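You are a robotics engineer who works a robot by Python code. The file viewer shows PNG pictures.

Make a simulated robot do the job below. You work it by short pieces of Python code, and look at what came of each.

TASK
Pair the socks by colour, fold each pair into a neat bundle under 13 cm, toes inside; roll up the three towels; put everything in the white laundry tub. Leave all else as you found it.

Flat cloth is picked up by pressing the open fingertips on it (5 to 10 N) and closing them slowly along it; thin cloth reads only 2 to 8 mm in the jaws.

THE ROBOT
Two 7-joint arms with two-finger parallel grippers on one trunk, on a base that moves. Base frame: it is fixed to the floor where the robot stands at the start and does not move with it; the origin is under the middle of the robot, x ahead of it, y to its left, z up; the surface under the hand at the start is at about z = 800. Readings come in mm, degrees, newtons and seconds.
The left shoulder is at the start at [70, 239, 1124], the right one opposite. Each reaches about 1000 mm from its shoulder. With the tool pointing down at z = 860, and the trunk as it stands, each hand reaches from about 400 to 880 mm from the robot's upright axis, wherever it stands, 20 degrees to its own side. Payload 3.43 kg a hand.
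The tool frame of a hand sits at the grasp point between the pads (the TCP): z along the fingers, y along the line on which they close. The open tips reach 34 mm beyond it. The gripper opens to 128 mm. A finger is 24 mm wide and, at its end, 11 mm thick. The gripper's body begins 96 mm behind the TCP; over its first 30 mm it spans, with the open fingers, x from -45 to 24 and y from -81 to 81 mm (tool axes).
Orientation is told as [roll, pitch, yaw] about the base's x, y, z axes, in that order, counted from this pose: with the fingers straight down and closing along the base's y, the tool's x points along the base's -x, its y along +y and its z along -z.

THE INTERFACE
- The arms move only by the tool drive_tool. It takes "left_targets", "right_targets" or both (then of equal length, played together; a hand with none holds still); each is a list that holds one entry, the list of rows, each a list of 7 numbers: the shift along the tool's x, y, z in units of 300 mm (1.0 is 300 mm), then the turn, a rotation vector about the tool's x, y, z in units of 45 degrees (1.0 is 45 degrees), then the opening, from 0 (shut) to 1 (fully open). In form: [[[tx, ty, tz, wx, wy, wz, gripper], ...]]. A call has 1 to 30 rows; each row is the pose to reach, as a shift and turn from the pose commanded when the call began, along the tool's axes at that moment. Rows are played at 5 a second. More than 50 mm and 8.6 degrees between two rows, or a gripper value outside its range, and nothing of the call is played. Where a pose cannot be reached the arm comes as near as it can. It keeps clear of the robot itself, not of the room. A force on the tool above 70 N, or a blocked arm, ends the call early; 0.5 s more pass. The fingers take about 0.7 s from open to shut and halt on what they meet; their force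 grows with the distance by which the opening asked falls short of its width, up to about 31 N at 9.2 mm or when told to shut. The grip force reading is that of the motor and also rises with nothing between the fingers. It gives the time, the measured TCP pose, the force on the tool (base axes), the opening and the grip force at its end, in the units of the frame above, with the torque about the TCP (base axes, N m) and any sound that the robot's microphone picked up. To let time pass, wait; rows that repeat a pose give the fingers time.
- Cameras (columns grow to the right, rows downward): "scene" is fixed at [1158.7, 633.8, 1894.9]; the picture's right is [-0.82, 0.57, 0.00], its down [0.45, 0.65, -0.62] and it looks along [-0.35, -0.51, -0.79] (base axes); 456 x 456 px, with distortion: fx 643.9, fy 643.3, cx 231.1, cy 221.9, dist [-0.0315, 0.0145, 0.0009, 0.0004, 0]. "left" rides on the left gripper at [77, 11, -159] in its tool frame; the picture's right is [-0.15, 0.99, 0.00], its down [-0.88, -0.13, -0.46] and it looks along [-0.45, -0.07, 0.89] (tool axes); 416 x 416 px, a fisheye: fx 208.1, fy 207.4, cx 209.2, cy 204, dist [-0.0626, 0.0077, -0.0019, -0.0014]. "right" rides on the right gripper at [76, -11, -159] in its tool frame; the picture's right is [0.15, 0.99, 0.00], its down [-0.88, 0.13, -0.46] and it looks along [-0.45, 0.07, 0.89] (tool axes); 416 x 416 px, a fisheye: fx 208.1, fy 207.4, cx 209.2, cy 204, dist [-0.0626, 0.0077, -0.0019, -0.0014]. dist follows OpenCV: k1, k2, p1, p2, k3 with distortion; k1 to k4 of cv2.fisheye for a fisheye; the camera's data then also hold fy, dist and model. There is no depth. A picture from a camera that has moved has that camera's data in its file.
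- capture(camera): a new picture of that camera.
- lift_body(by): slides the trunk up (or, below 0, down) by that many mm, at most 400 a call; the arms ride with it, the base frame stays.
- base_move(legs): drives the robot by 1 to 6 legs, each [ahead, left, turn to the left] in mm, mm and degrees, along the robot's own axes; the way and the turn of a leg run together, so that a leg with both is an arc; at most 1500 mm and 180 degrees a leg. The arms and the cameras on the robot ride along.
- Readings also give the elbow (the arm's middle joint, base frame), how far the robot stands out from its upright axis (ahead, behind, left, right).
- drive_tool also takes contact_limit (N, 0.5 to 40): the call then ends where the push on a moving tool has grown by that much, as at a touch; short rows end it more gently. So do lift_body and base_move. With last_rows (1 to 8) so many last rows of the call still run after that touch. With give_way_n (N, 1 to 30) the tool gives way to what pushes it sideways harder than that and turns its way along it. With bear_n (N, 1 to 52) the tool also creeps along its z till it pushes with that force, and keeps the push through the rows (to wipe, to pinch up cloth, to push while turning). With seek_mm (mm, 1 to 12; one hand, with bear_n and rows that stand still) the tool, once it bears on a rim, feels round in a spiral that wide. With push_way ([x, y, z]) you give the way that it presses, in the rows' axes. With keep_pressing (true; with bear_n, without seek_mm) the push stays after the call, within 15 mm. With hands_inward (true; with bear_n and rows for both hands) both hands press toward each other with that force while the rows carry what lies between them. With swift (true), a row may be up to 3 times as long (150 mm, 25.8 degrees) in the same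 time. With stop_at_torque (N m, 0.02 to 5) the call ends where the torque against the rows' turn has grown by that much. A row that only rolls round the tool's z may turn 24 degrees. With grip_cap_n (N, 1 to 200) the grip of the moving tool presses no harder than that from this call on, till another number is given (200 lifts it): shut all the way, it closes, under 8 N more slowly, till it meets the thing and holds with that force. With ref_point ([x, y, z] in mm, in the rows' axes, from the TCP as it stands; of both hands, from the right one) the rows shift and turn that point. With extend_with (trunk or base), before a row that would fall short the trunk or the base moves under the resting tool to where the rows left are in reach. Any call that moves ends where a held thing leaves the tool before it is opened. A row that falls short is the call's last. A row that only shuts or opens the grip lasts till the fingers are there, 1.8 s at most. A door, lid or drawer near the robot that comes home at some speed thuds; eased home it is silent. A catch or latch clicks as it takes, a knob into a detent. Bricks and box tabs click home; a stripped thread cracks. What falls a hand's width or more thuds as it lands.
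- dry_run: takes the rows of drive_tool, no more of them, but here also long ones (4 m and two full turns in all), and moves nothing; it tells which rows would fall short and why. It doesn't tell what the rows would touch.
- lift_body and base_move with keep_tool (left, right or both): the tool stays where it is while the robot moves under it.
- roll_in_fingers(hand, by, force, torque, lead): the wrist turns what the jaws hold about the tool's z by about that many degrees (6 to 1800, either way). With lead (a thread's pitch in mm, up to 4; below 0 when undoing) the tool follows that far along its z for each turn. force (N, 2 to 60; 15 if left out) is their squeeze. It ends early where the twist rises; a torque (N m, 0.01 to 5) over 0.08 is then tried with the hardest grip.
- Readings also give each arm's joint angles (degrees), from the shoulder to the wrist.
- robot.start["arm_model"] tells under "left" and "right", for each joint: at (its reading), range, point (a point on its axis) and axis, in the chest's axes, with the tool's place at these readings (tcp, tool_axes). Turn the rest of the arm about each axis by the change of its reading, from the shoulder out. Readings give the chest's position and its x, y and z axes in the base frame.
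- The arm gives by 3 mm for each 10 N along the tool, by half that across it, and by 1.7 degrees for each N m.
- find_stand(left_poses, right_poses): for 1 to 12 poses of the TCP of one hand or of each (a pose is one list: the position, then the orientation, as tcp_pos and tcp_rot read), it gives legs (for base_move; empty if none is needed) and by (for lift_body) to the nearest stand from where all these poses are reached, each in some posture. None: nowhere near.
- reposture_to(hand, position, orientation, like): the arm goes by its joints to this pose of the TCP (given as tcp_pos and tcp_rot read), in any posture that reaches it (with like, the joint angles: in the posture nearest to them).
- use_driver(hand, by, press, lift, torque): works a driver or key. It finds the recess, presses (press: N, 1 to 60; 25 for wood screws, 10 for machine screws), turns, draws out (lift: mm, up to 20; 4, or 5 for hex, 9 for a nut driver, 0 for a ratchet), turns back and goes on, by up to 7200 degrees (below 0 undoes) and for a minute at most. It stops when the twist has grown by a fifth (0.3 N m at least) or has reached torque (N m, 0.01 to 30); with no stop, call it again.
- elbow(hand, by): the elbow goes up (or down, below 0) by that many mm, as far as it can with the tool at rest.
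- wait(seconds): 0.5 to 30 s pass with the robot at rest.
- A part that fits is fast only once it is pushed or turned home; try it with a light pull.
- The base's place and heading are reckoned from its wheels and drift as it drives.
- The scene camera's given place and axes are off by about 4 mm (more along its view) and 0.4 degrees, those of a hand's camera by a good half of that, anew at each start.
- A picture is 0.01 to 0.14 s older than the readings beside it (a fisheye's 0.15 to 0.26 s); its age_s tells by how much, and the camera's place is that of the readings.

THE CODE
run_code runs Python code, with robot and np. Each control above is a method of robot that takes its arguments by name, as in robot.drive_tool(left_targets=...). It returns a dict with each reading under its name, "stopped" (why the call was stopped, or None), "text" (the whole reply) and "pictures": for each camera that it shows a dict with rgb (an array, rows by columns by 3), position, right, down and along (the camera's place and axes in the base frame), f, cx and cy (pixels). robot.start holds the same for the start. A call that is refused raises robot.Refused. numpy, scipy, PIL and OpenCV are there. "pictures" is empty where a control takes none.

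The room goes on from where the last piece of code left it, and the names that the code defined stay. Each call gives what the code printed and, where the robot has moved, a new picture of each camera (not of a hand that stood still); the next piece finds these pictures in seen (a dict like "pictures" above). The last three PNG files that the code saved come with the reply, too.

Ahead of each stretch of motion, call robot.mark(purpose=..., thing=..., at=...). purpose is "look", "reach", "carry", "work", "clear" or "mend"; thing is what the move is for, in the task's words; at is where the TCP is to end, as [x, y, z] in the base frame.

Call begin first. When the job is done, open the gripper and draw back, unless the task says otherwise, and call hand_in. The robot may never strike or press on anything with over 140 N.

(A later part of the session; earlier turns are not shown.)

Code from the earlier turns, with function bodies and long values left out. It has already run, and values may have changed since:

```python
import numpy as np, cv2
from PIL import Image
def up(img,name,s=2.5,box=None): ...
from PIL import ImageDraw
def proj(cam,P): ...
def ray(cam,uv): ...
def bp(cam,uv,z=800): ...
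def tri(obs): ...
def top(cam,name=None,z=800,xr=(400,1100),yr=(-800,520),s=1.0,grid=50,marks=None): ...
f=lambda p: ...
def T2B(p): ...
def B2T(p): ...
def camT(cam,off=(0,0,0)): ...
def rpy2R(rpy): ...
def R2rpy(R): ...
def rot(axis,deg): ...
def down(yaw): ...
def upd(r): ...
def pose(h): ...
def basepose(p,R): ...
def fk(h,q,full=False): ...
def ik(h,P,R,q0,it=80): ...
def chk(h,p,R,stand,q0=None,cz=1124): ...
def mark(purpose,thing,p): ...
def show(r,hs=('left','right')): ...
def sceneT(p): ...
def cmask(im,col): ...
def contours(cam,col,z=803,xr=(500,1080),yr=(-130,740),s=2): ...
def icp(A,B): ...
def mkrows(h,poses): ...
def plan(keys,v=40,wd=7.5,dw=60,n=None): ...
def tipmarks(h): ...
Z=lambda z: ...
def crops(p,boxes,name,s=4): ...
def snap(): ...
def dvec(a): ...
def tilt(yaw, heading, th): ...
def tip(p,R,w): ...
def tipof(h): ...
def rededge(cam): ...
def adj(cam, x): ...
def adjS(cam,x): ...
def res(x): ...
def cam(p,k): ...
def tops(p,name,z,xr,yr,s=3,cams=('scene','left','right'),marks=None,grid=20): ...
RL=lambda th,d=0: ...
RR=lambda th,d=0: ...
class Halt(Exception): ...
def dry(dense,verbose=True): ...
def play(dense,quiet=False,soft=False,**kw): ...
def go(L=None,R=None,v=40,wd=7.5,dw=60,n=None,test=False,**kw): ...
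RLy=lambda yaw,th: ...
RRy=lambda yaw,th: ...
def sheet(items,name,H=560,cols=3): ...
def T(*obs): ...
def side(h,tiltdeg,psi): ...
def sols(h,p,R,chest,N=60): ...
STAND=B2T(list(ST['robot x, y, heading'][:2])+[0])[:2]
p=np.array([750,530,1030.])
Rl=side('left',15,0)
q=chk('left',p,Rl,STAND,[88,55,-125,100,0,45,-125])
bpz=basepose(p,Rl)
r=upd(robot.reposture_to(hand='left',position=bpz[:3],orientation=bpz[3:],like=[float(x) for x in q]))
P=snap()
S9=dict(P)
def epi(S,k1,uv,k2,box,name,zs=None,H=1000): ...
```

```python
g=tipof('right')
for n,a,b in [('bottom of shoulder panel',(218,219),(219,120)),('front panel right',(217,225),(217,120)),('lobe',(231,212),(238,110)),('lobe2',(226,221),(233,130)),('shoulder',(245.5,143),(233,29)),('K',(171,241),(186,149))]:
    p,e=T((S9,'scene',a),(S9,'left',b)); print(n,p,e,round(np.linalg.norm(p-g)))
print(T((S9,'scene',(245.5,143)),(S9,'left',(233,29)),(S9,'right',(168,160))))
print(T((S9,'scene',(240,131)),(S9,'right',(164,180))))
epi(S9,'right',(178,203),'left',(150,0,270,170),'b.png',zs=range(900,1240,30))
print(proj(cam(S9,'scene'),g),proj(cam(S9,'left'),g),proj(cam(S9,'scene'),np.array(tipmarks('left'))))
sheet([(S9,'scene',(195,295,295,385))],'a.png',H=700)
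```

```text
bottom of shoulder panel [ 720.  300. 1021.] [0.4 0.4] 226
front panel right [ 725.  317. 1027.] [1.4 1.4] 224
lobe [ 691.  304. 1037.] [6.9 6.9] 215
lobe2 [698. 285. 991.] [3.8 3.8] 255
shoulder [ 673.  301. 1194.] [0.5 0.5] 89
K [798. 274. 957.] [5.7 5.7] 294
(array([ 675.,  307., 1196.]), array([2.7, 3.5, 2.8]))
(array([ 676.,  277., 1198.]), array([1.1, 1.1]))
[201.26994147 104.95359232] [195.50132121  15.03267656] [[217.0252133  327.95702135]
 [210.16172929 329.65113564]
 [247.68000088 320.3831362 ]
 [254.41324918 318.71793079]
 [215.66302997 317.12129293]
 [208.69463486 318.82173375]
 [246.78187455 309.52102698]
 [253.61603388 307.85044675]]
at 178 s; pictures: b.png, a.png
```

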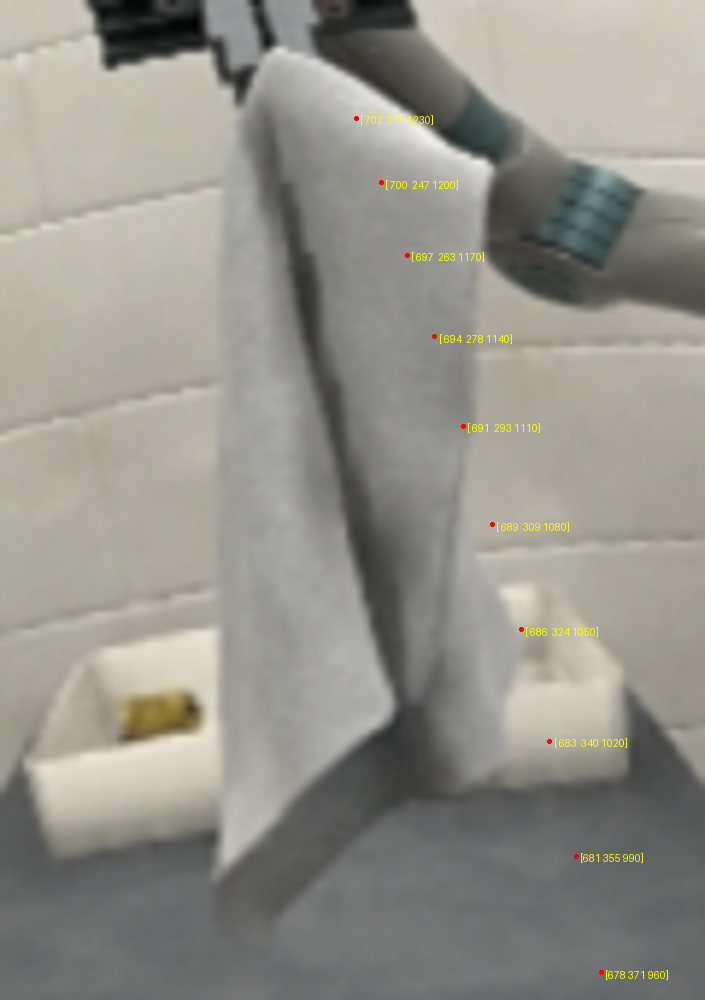

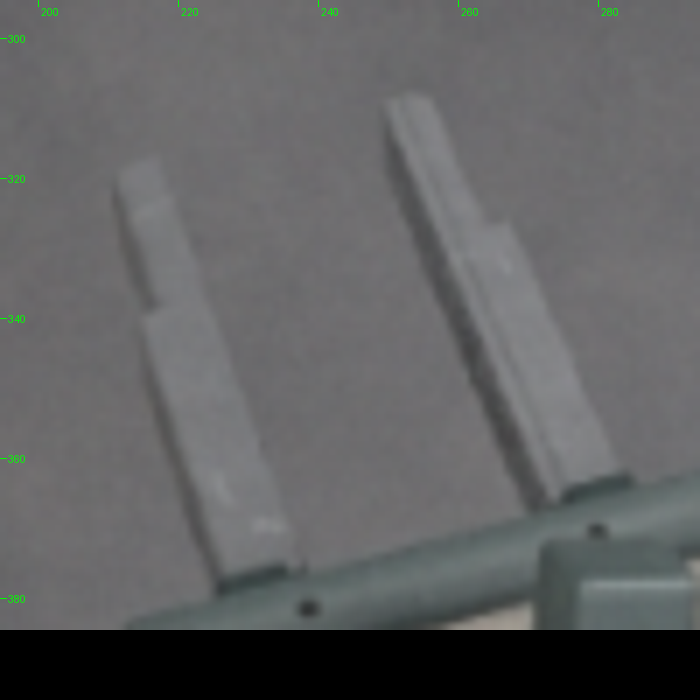

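```python
mark('reach','grey towel',(790,400,945))
r=go(L=[((790,400,945),side('left',10,0),60)],v=30)
P=snap(); S10=dict(P)
up(P['left']['rgb'],'b.png',2.5)
sheet([(P,'left',(150,30,300,200)),(P,'scene',(150,160,270,330))],'a.png',H=900)
```

```text
t 179.8 stopped None
  left [790.  399.6 945.2] [ 0.3 79.6 90.5] w 59.6 g 0.1 F [-2.1  3.9  0.3] q [  88.   44. -108.  100.    6.   32. -110.]
at 180 s; pictures: scene, left, b.png, a.png
```

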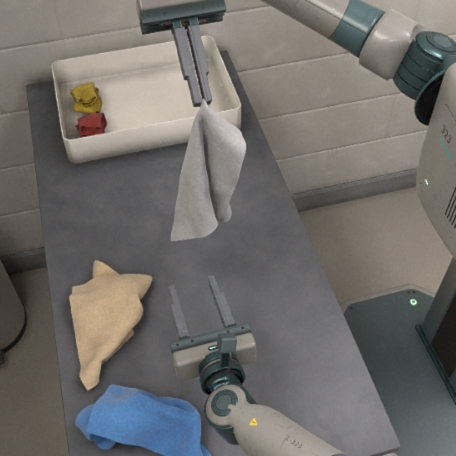

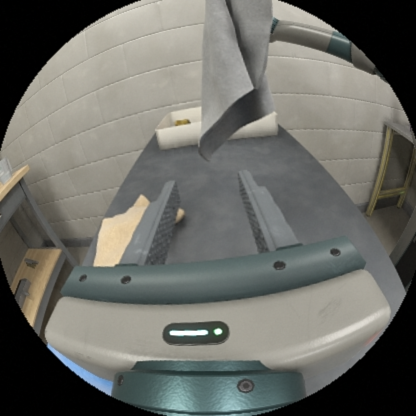

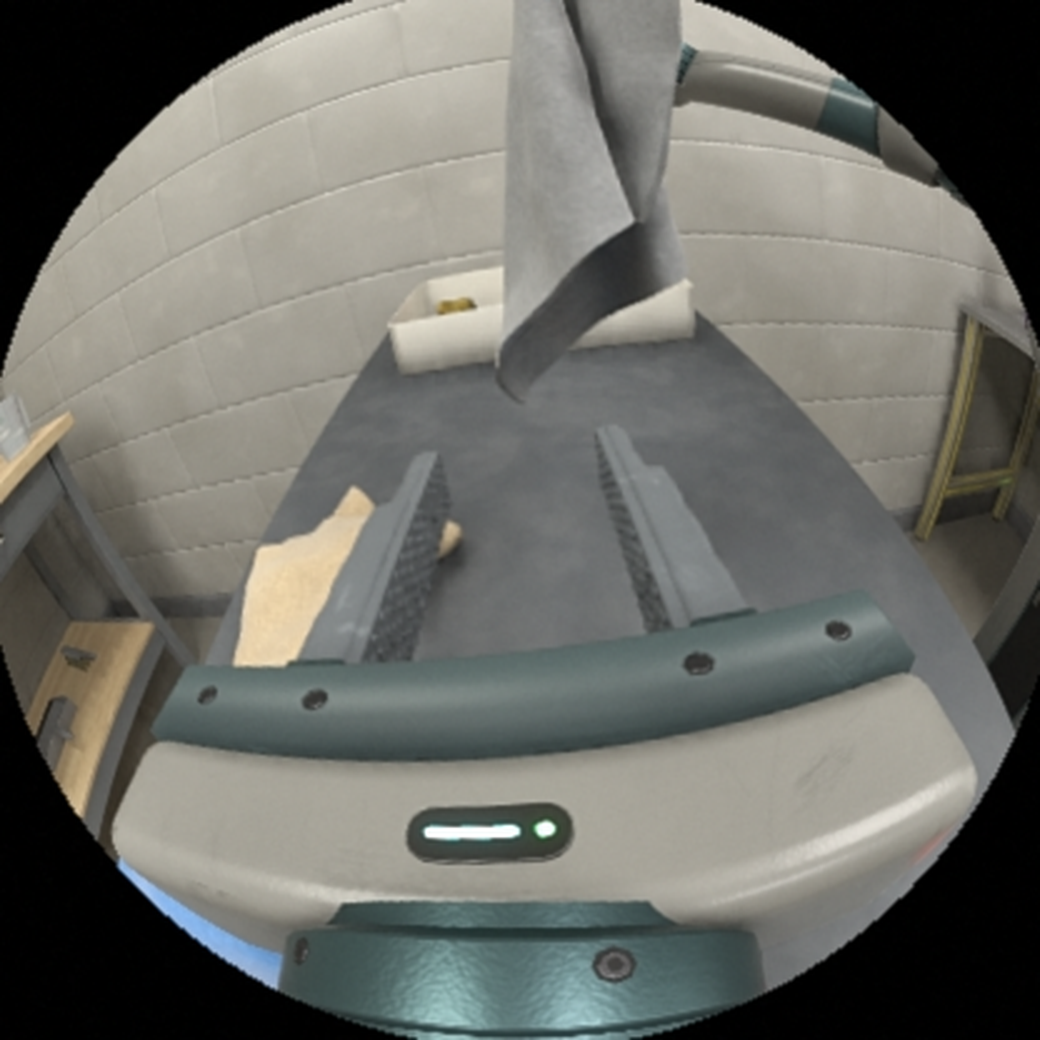

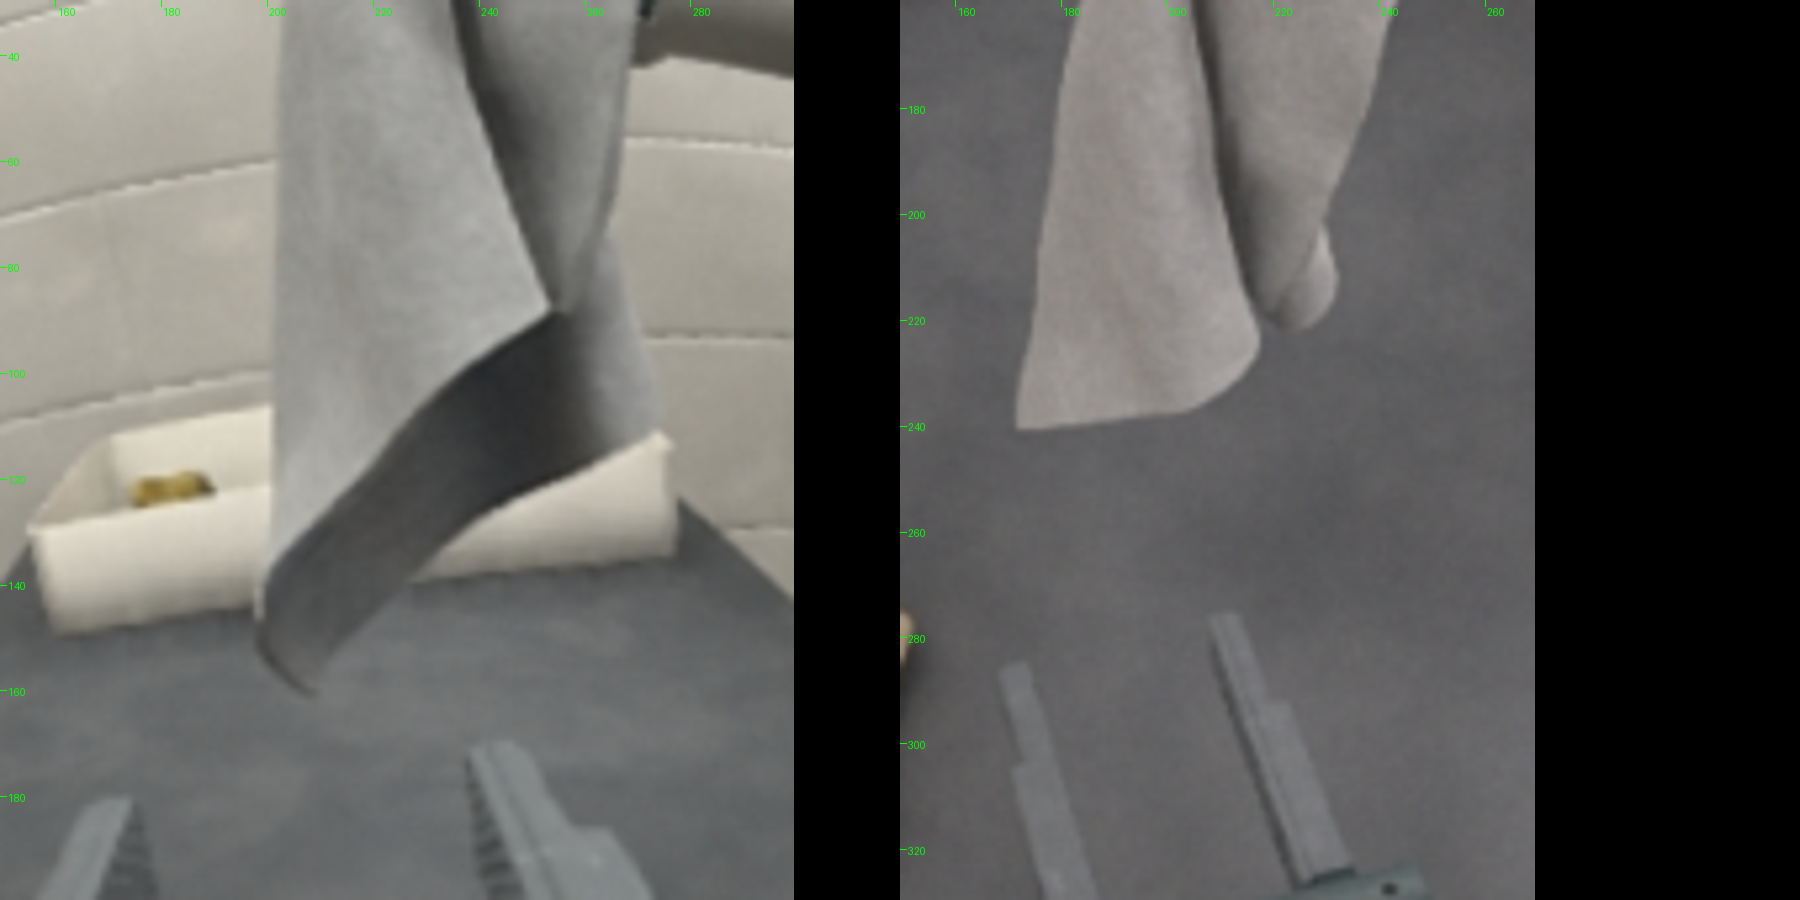

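```python
g=tipof('right')
for n,a,b in [('lowest',(193.5,159),(209,161)),('flute',(185.5,150),(197.5,147)),('right end',(234.5,128.5),(274,111)),('mid back',(217,136),(241,127)),('front',(217,121),(254,88))]:
    p,e=T((S9,'left',a),(S10,'left',b)); print(n,p,e,round(np.linalg.norm(p-g)))
print(T((S10,'scene',(171.5,240)),(S10,'left',(197.5,147))))
epi(S10,'left',(209,161),'scene',(150,160,270,330),'b.png',zs=range(880,960,10))
def epi2(Sa,k1,uv,Sb,k2,box,name,ts,H=900):
    c1,c2=cam(Sa,k1),cam(Sb,k2); d=ray(c1,uv)[0]
    im=Image.fromarray(Sb[k2]['rgb']).crop(box); im=Image.fromarray(np.clip((np.array(im).astype(float)-60)*2.2,0,255).astype(np.uint8)); s=H/max(im.size); im=im.resize((int(im.width*s),int(im.height*s)),Image.BICUBIC); D=ImageDraw.Draw(im)
    for t in ts:
        p=c1['position']+d*t; u=(proj(c2,p)+.5-np.array(box[:2]))*s
        D.ellipse([u[0]-2,u[1]-2,u[0]+2,u[1]+2],fill='red'); D.text((u[0]+4,u[1]-4),str(np.round(p).astype(int)),fill='yellow')
    im.save(name)
epi2(S10,'left',(209,161),S9,'left',(170,120,230,180),'a.png',range(260,420,20))
```

```text
lowest [791. 184. 882.] [1.6 1.6] 371
flute [807. 181. 911.] [0.6 0.6] 347
right end [688. 265. 986.] [0.5 0.5] 259
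mid back [724. 185. 940.] [0.7 0.7] 309
front [ 724.  313. 1025.] [0.6 0.6] 226
(array([800., 264., 943.]), array([0.7, 0.7]))
at 180 s; pictures: b.png, a.png
```

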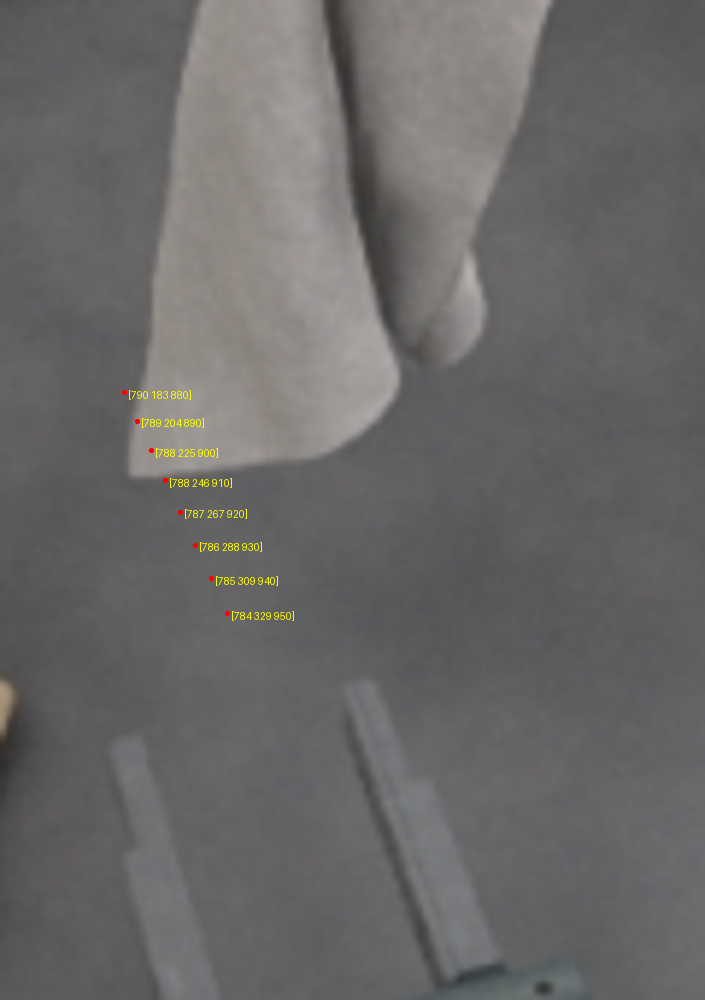

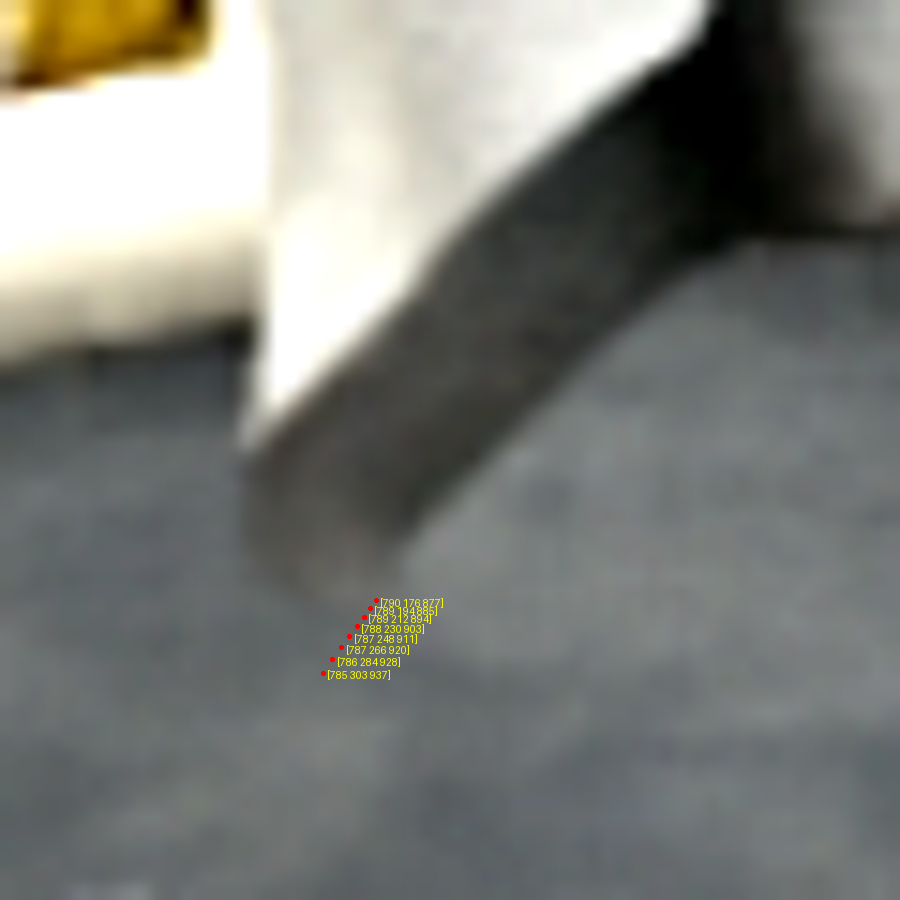

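```python
g10=tipof('right'); pr,Rr_=pose('right')
mark('reach','grey towel',(788,330,955))
r=go(L=[((788,330,955),side('left',5,0),60)],R=[(pr+Z(60),None,0)],v=15)
P=snap(); S11=dict(P); g11=tipof('right')
sheet([(P,'left',(150,30,320,200)),(P,'scene',(150,130,270,300))],'a.png',H=900)
```

```text
t 182.6 stopped None
  left [787.7 330.5 954.7] [-0.7 85.4 89.3] w 59.6 g 0.1 F [-1.   4.9  0. ] q [  81.   37. -100.  100.    8.   27. -112.]
  right [ 728.7  222.8 1320.5] [  0.1  54.9 -89.8] w 4.4 g 31.3 F [-0.9  0.7 -1.9] q [110.  47. -65.  92. -42.  80. -28.]
at 183 s; pictures: scene, right, left, a.png
```

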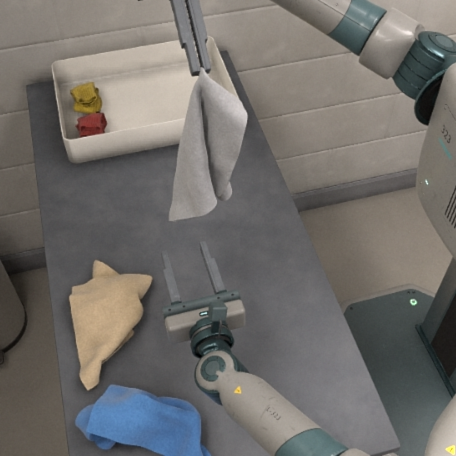

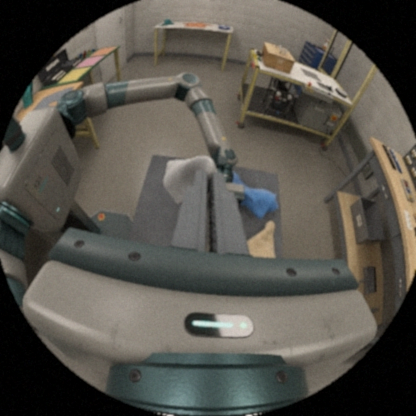

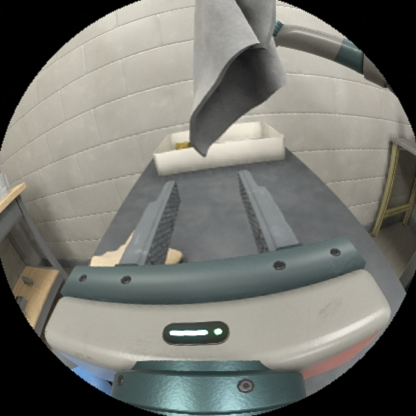

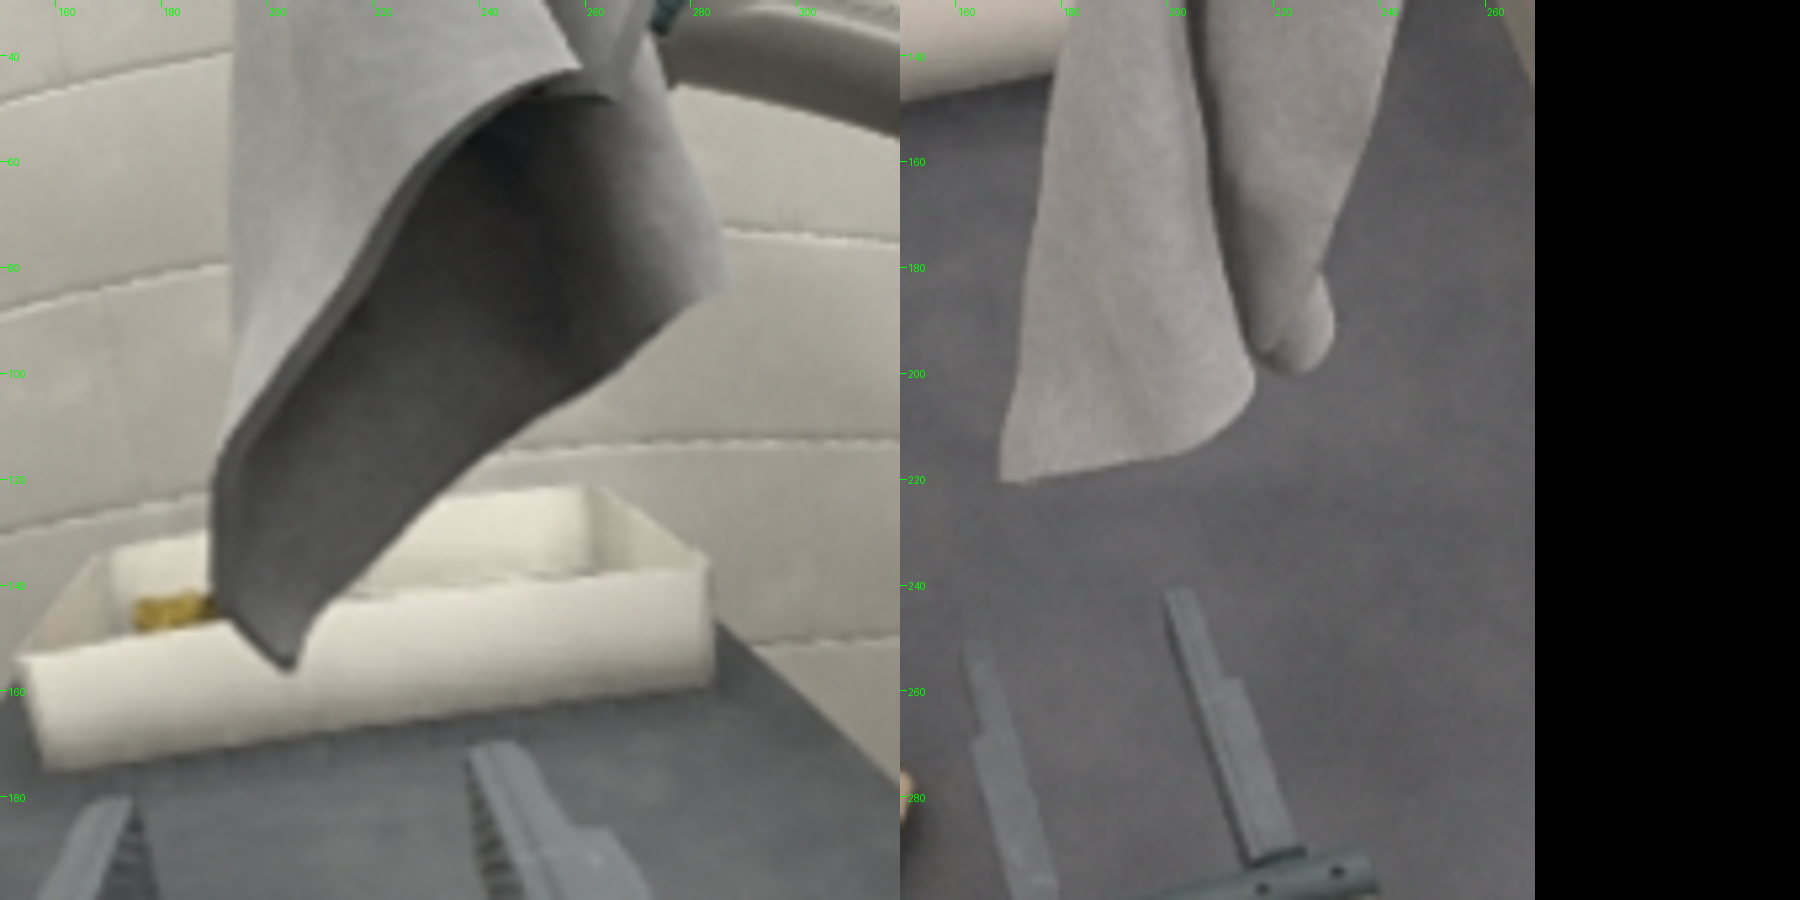

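```python
def shifted(c,d):
    c=dict(c); c['position']=c['position']+d; return c
c10=shifted(cam(S10,'left'),g11-g10); c9=shifted(cam(S9,'left'),g11-g10); c11=cam(S11,'left')
for n,a,b in [('lowest',(209,161),(204.5,157)),('kink',(198,152),(190,144)),('flute',(198,140),(190,116)),('right end',(274,111),(286,84))]:
    p,e=tri([(c10,a),(c11,b)]); print(n,np.round(p),e,round(np.linalg.norm(p-g11)))
print(T((S11,'scene',(168.5,220.5)),(S11,'left',(190,130))),T((S11,'scene',(168.5,220.5)),(S11,'left',(190,120))))
epi(S11,'left',(204.5,157),'scene',(150,160,270,330),'b.png',zs=range(940,990,5))
```

```text
lowest [788. 228. 961.] [0.8 0.8] 346
kink [803. 234. 982.] [0.9 0.9] 328
flute [ 793.  294. 1024.] [2.6 2.6] 288
right end [ 691.  274. 1047.] [0.3 0.3] 258
(array([ 799.,  266., 1005.]), array([3.3, 3.3])) (array([ 798.,  275., 1016.]), array([5.2, 5.2]))
at 183 s; pictures: b.png
```

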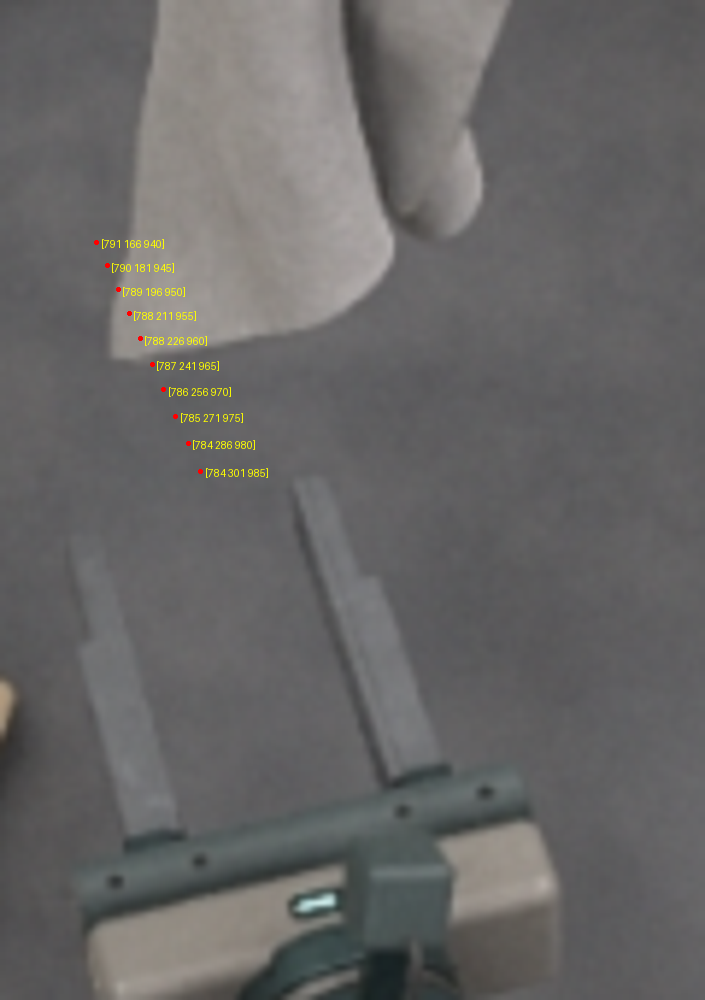

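```python
k=tip((792,208,976),side('left',0,0),44)
mark('reach','grey towel',k[0])
r=go(L=[((791,290,970),side('left',1,0),46),k],v=[22,16],quiet=True)
P=snap(); sheet([(P,'left',(130,60,300,230))],'a.png',H=700)
r=go(L=[(None,None,20),(None,None,0),(None,None,0)],n=[2,1,2])
P=snap(); sheet([(P,'left',(130,60,300,230)),(P,'scene',(130,150,260,280))],'b.png',H=700)
```

```text
t 187.6 stopped None
  left [792.2 241.9 976.5] [ 38.3  89.7 128.1] w 3.0 g 31.0 F [-1.6  4.1 -0.6] q [  78.   27.  -95.   96.   11.   22. -114.]
at 188 s; pictures: scene, left, a.png, b.png
```

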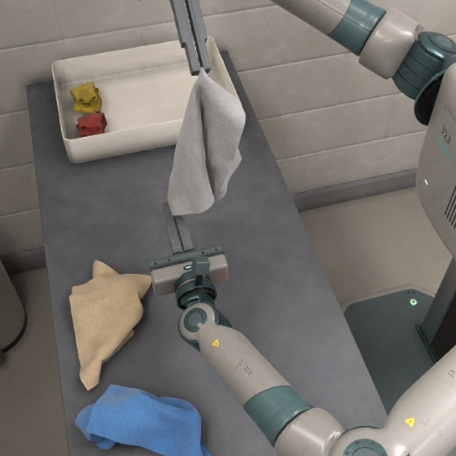

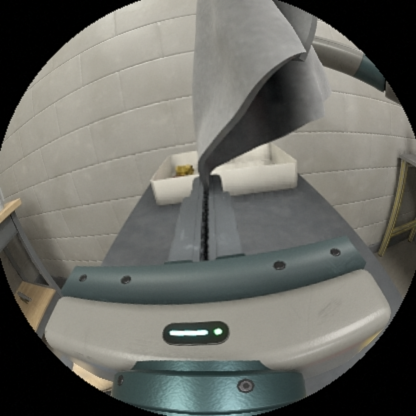

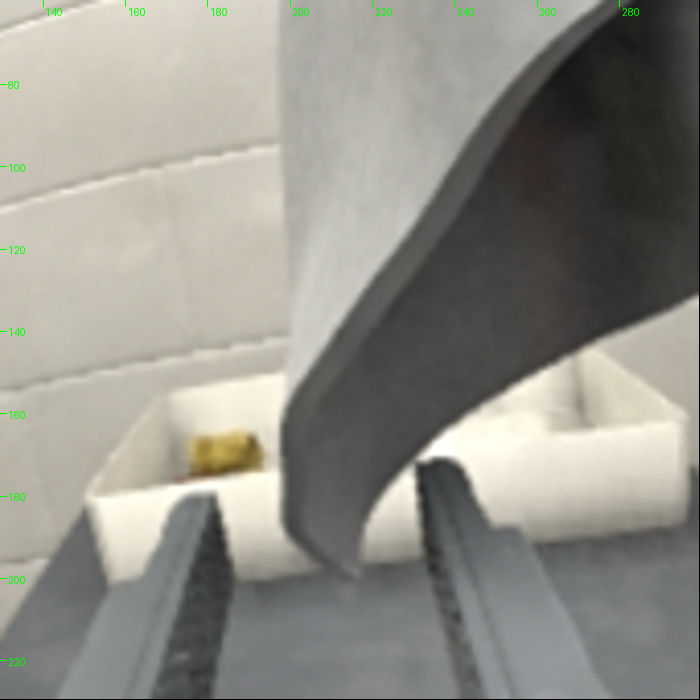

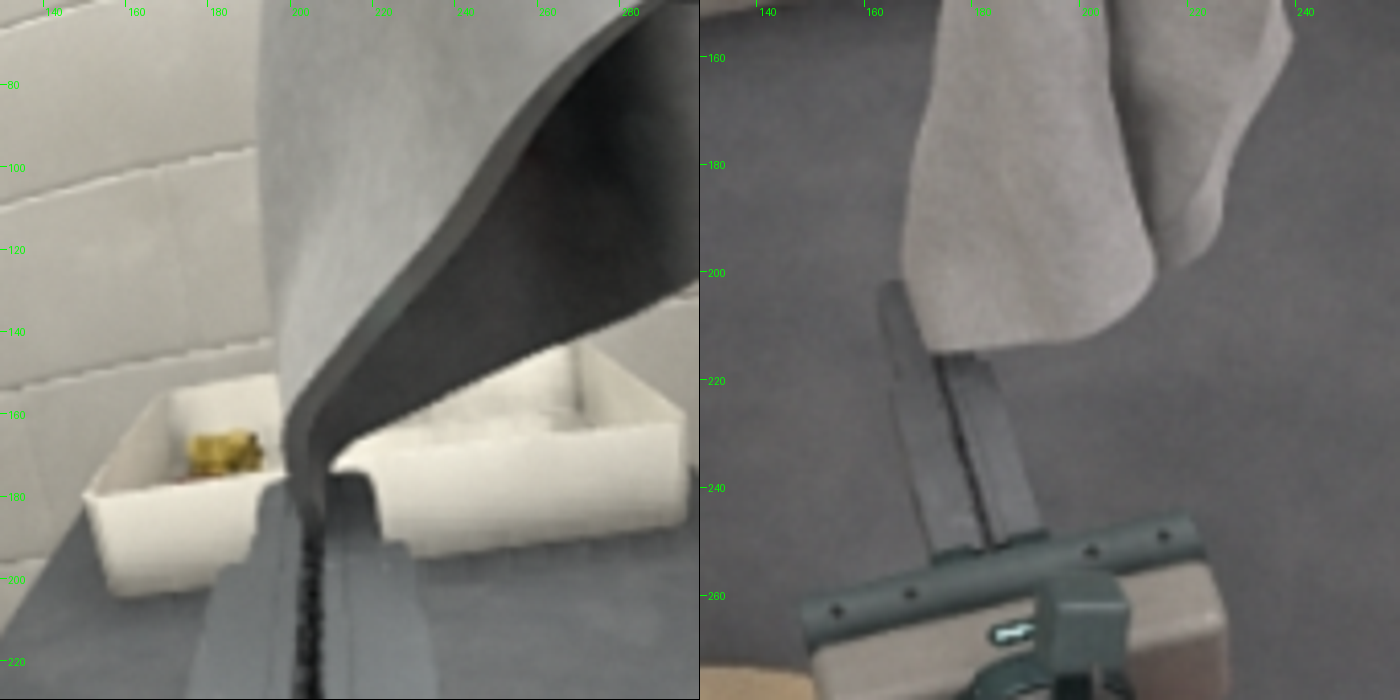

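```python
Lk=[tip((785,330,1030),side('left',0,45),0),tip((765,410,1140),side('left',3,100),0),tip((755,420,1220),side('left',5,135),0)]
Rk=[tip((732,225,1255),side('right',32,0),0),tip((738,215,1140),side('right',25,0),0),tip((742,250,1070),side('right',18,0),0)]
mark('work','grey towel',(740,450,1300))
r=go(Lk,Rk,v=35,wd=8.3,quiet=True)
Lk=[tip((752,421,1232),side('left',5,140),0),tip((745,425,1285),side('left',5,160),0),tip((745,425,1290),side('left',5,165),0)]
Rk=[tip((742,250,1068),side('right',18,0),44),tip((745,180,1035),side('right',12,0),50),tip((745,160,1030),side('right',10,0),50)]
r=go(Lk,Rk,v=25,wd=8.3,n=[2,3,1.5])
P=snap(); S12=dict(P)
up(P['right']['rgb'],'b.png',2.5); up(P['scene']['rgb'],'a.png',2.5)
```

```text
t 195.2 stopped None
  left [ 745.3  459.  1292.9] [  70.4  -74.3 -161.2] w 2.8 g 31.1 F [-0.8  3.8 -1.8] q [ 137.   48. -127.  104.   27.   45.   72.]
  right [ 744.8  126.4 1036. ] [  0.   80.1 -90.1] w 49.2 g 0.1 F [-1.3  1.5 -1.7] q [ 61.  66. -58. 101. -26.  61. -76.]
at 197 s; pictures: scene, right, left, b.png, a.png
```

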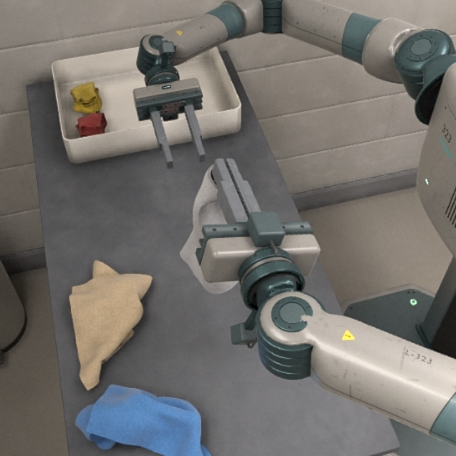

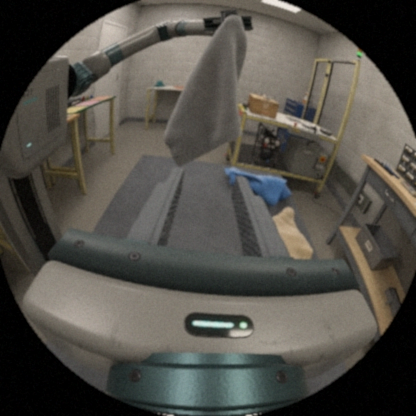

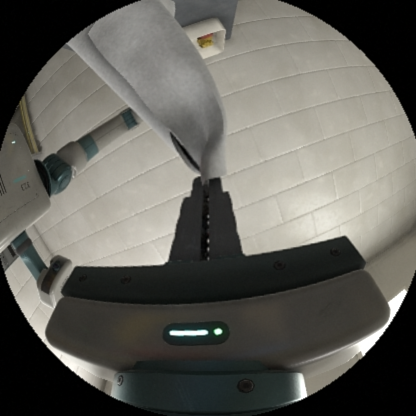

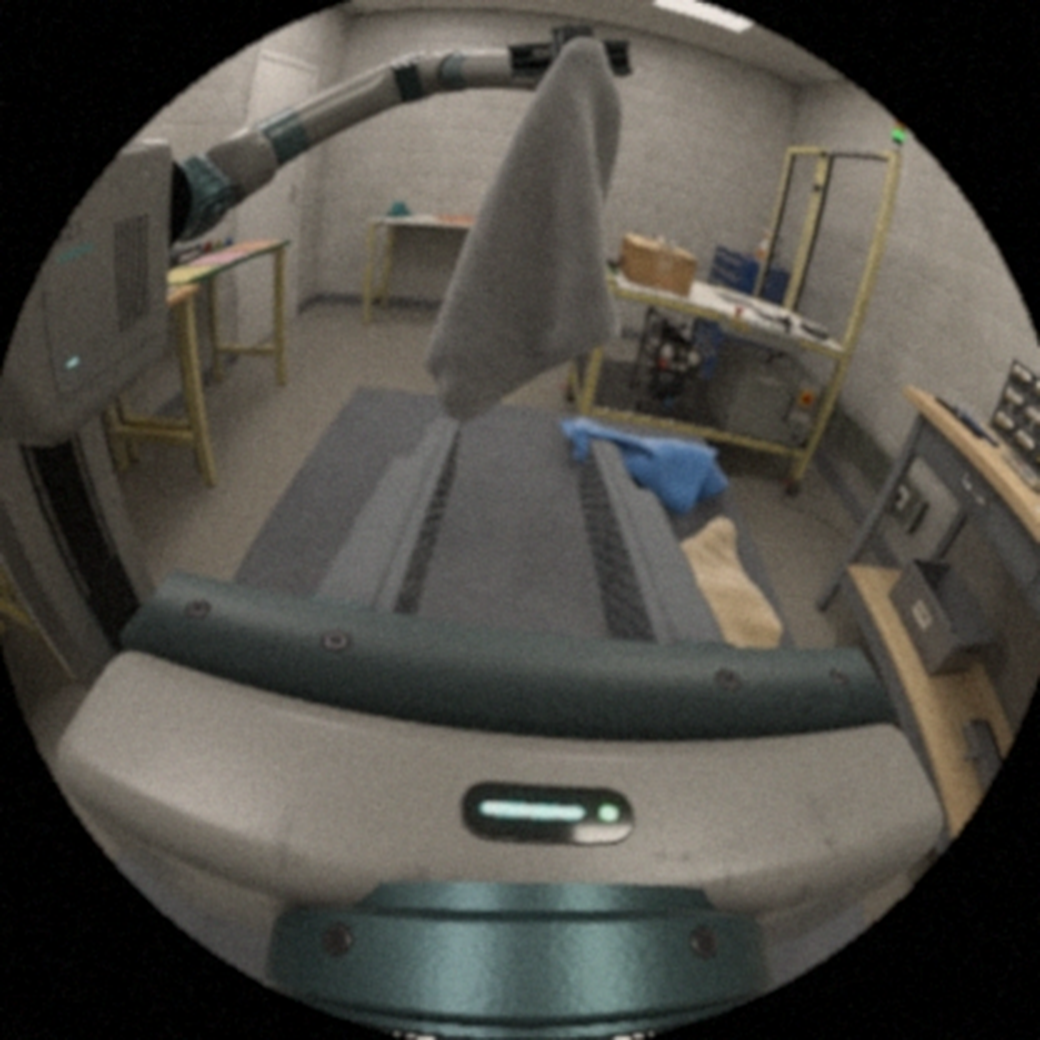

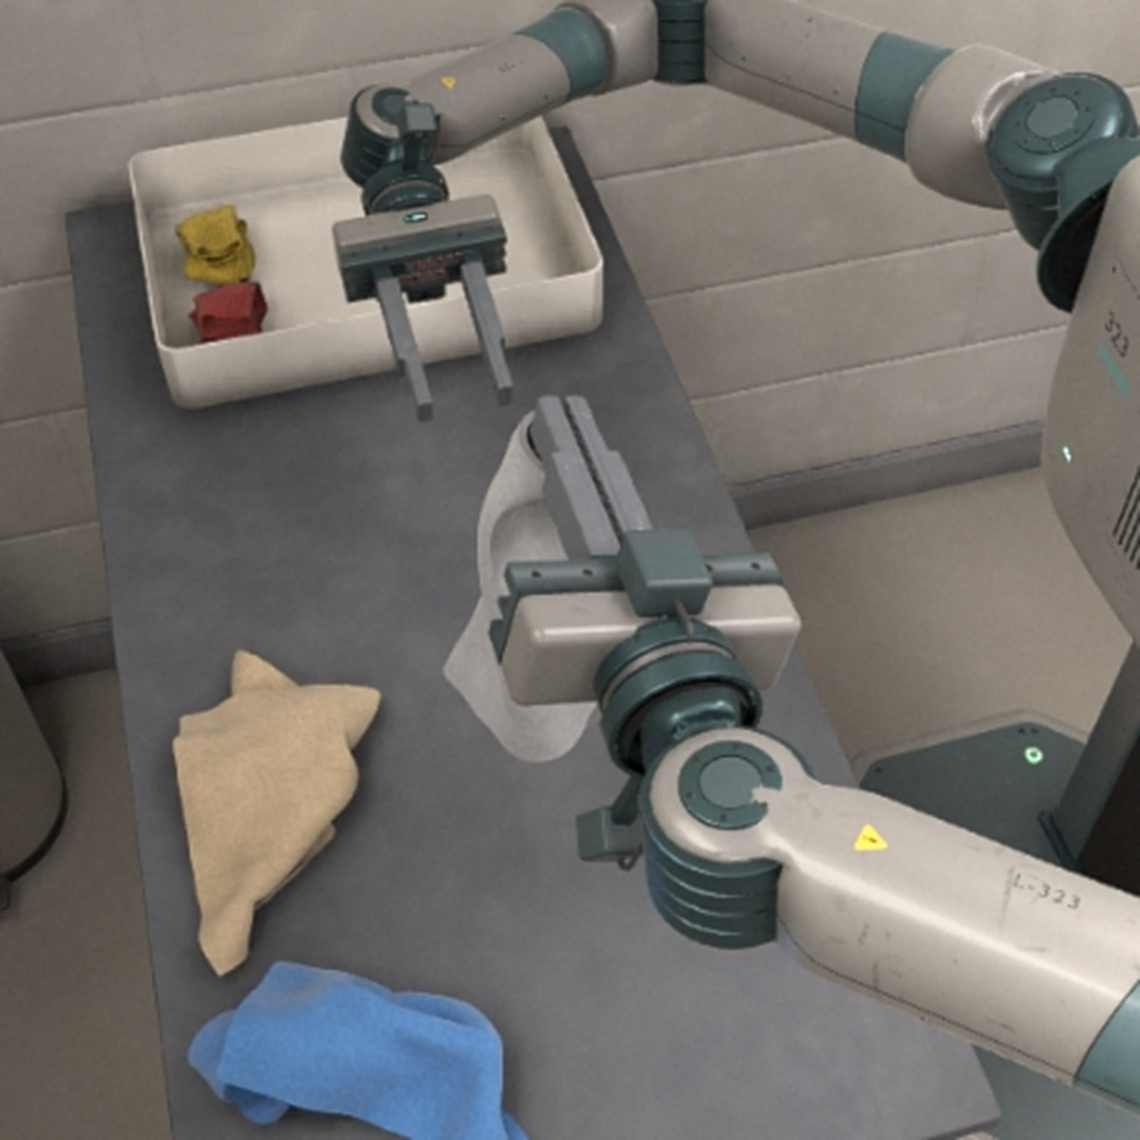

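```python
P=snap(); S12=dict(P)
sheet([(P,'right',(140,0,290,190)),(P,'left',(50,0,260,200)),(P,'scene',(150,140,290,330))],'a.png',H=700)
```

```text
at 201 s; pictures: none, as the robot has not moved
```

View /workdir/runs/start0/a.png

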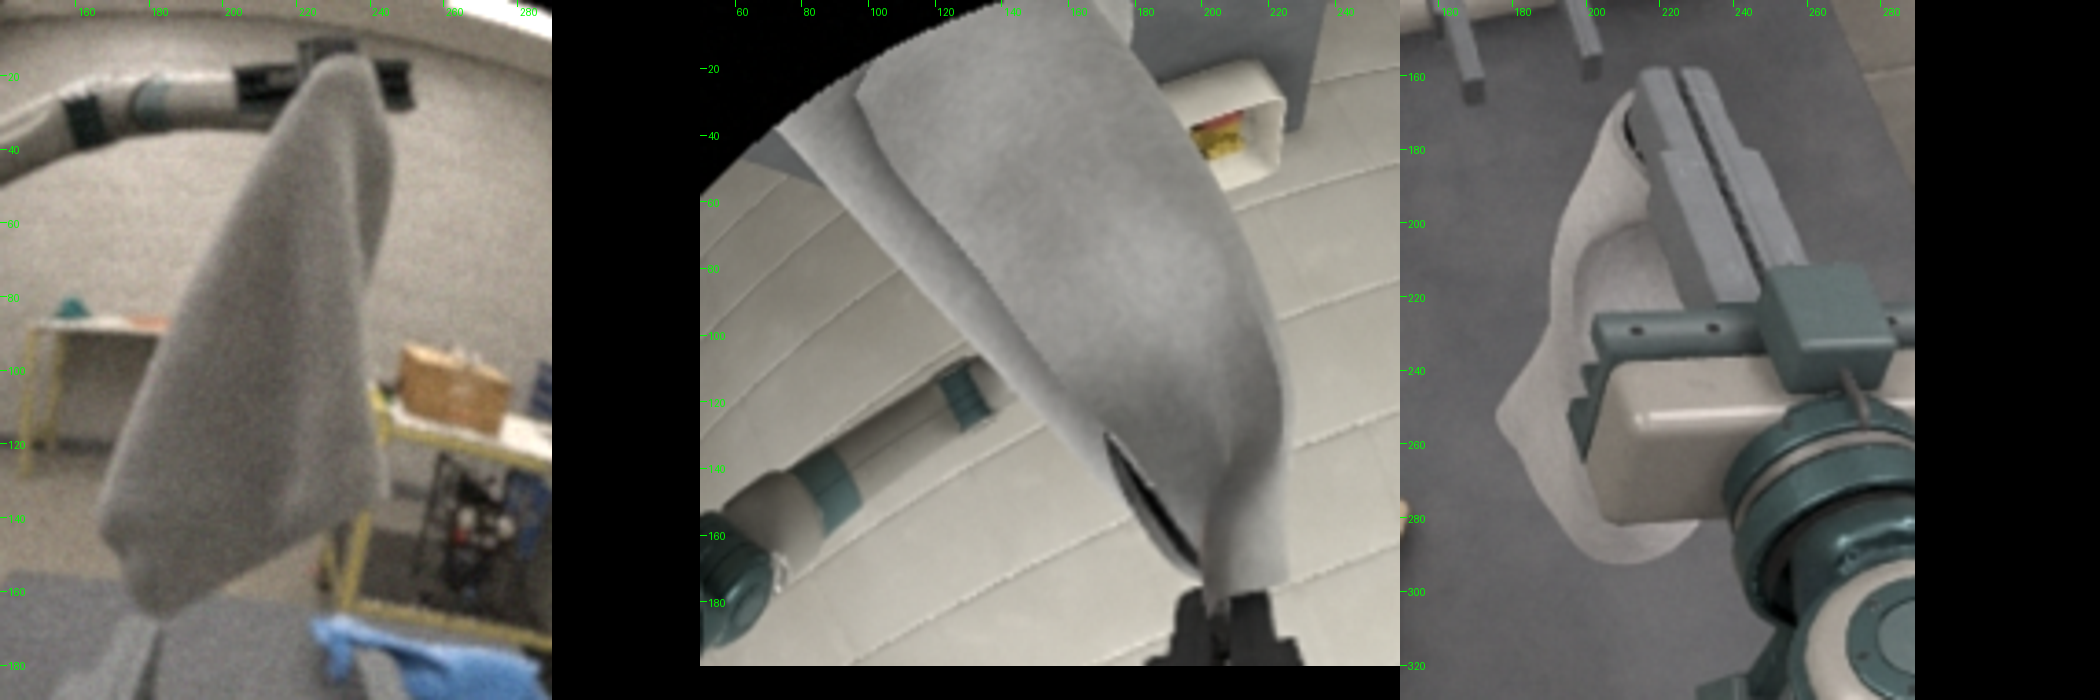

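```python
g=tipof('left'); print(g)
def TT(S,*obs):
    p,e=T(*[(S,k,uv) for k,uv in obs]); print(p,e,'dist',round(np.linalg.norm(p-g))); return p
TT(S12,('scene',(175,252)),('right',(245,133)))
epi(S12,'scene',(175,252),'right',(140,0,290,190),'a.png',zs=range(880,1160,20))
c=cam(S12,'left'); print(c['position'],ray(c,(96,28)))
epi2(S12,'left',(96,28),S12,'right',(140,0,290,190),'b.png',range(120,400,20))
sheet([(S12,'left',(50,0,260,200))],'c.png',H=900)
```

```text
[ 745.27240823  425.1777718  1289.81370629]
[ 808.  357. 1033.] [0.1 0.1] dist 273
[ 778.31501359  618.80660597 1235.96216335] [[-0.25551774 -0.70311041 -0.66358604]]
at 201 s; pictures: a.png, b.png, c.png
```

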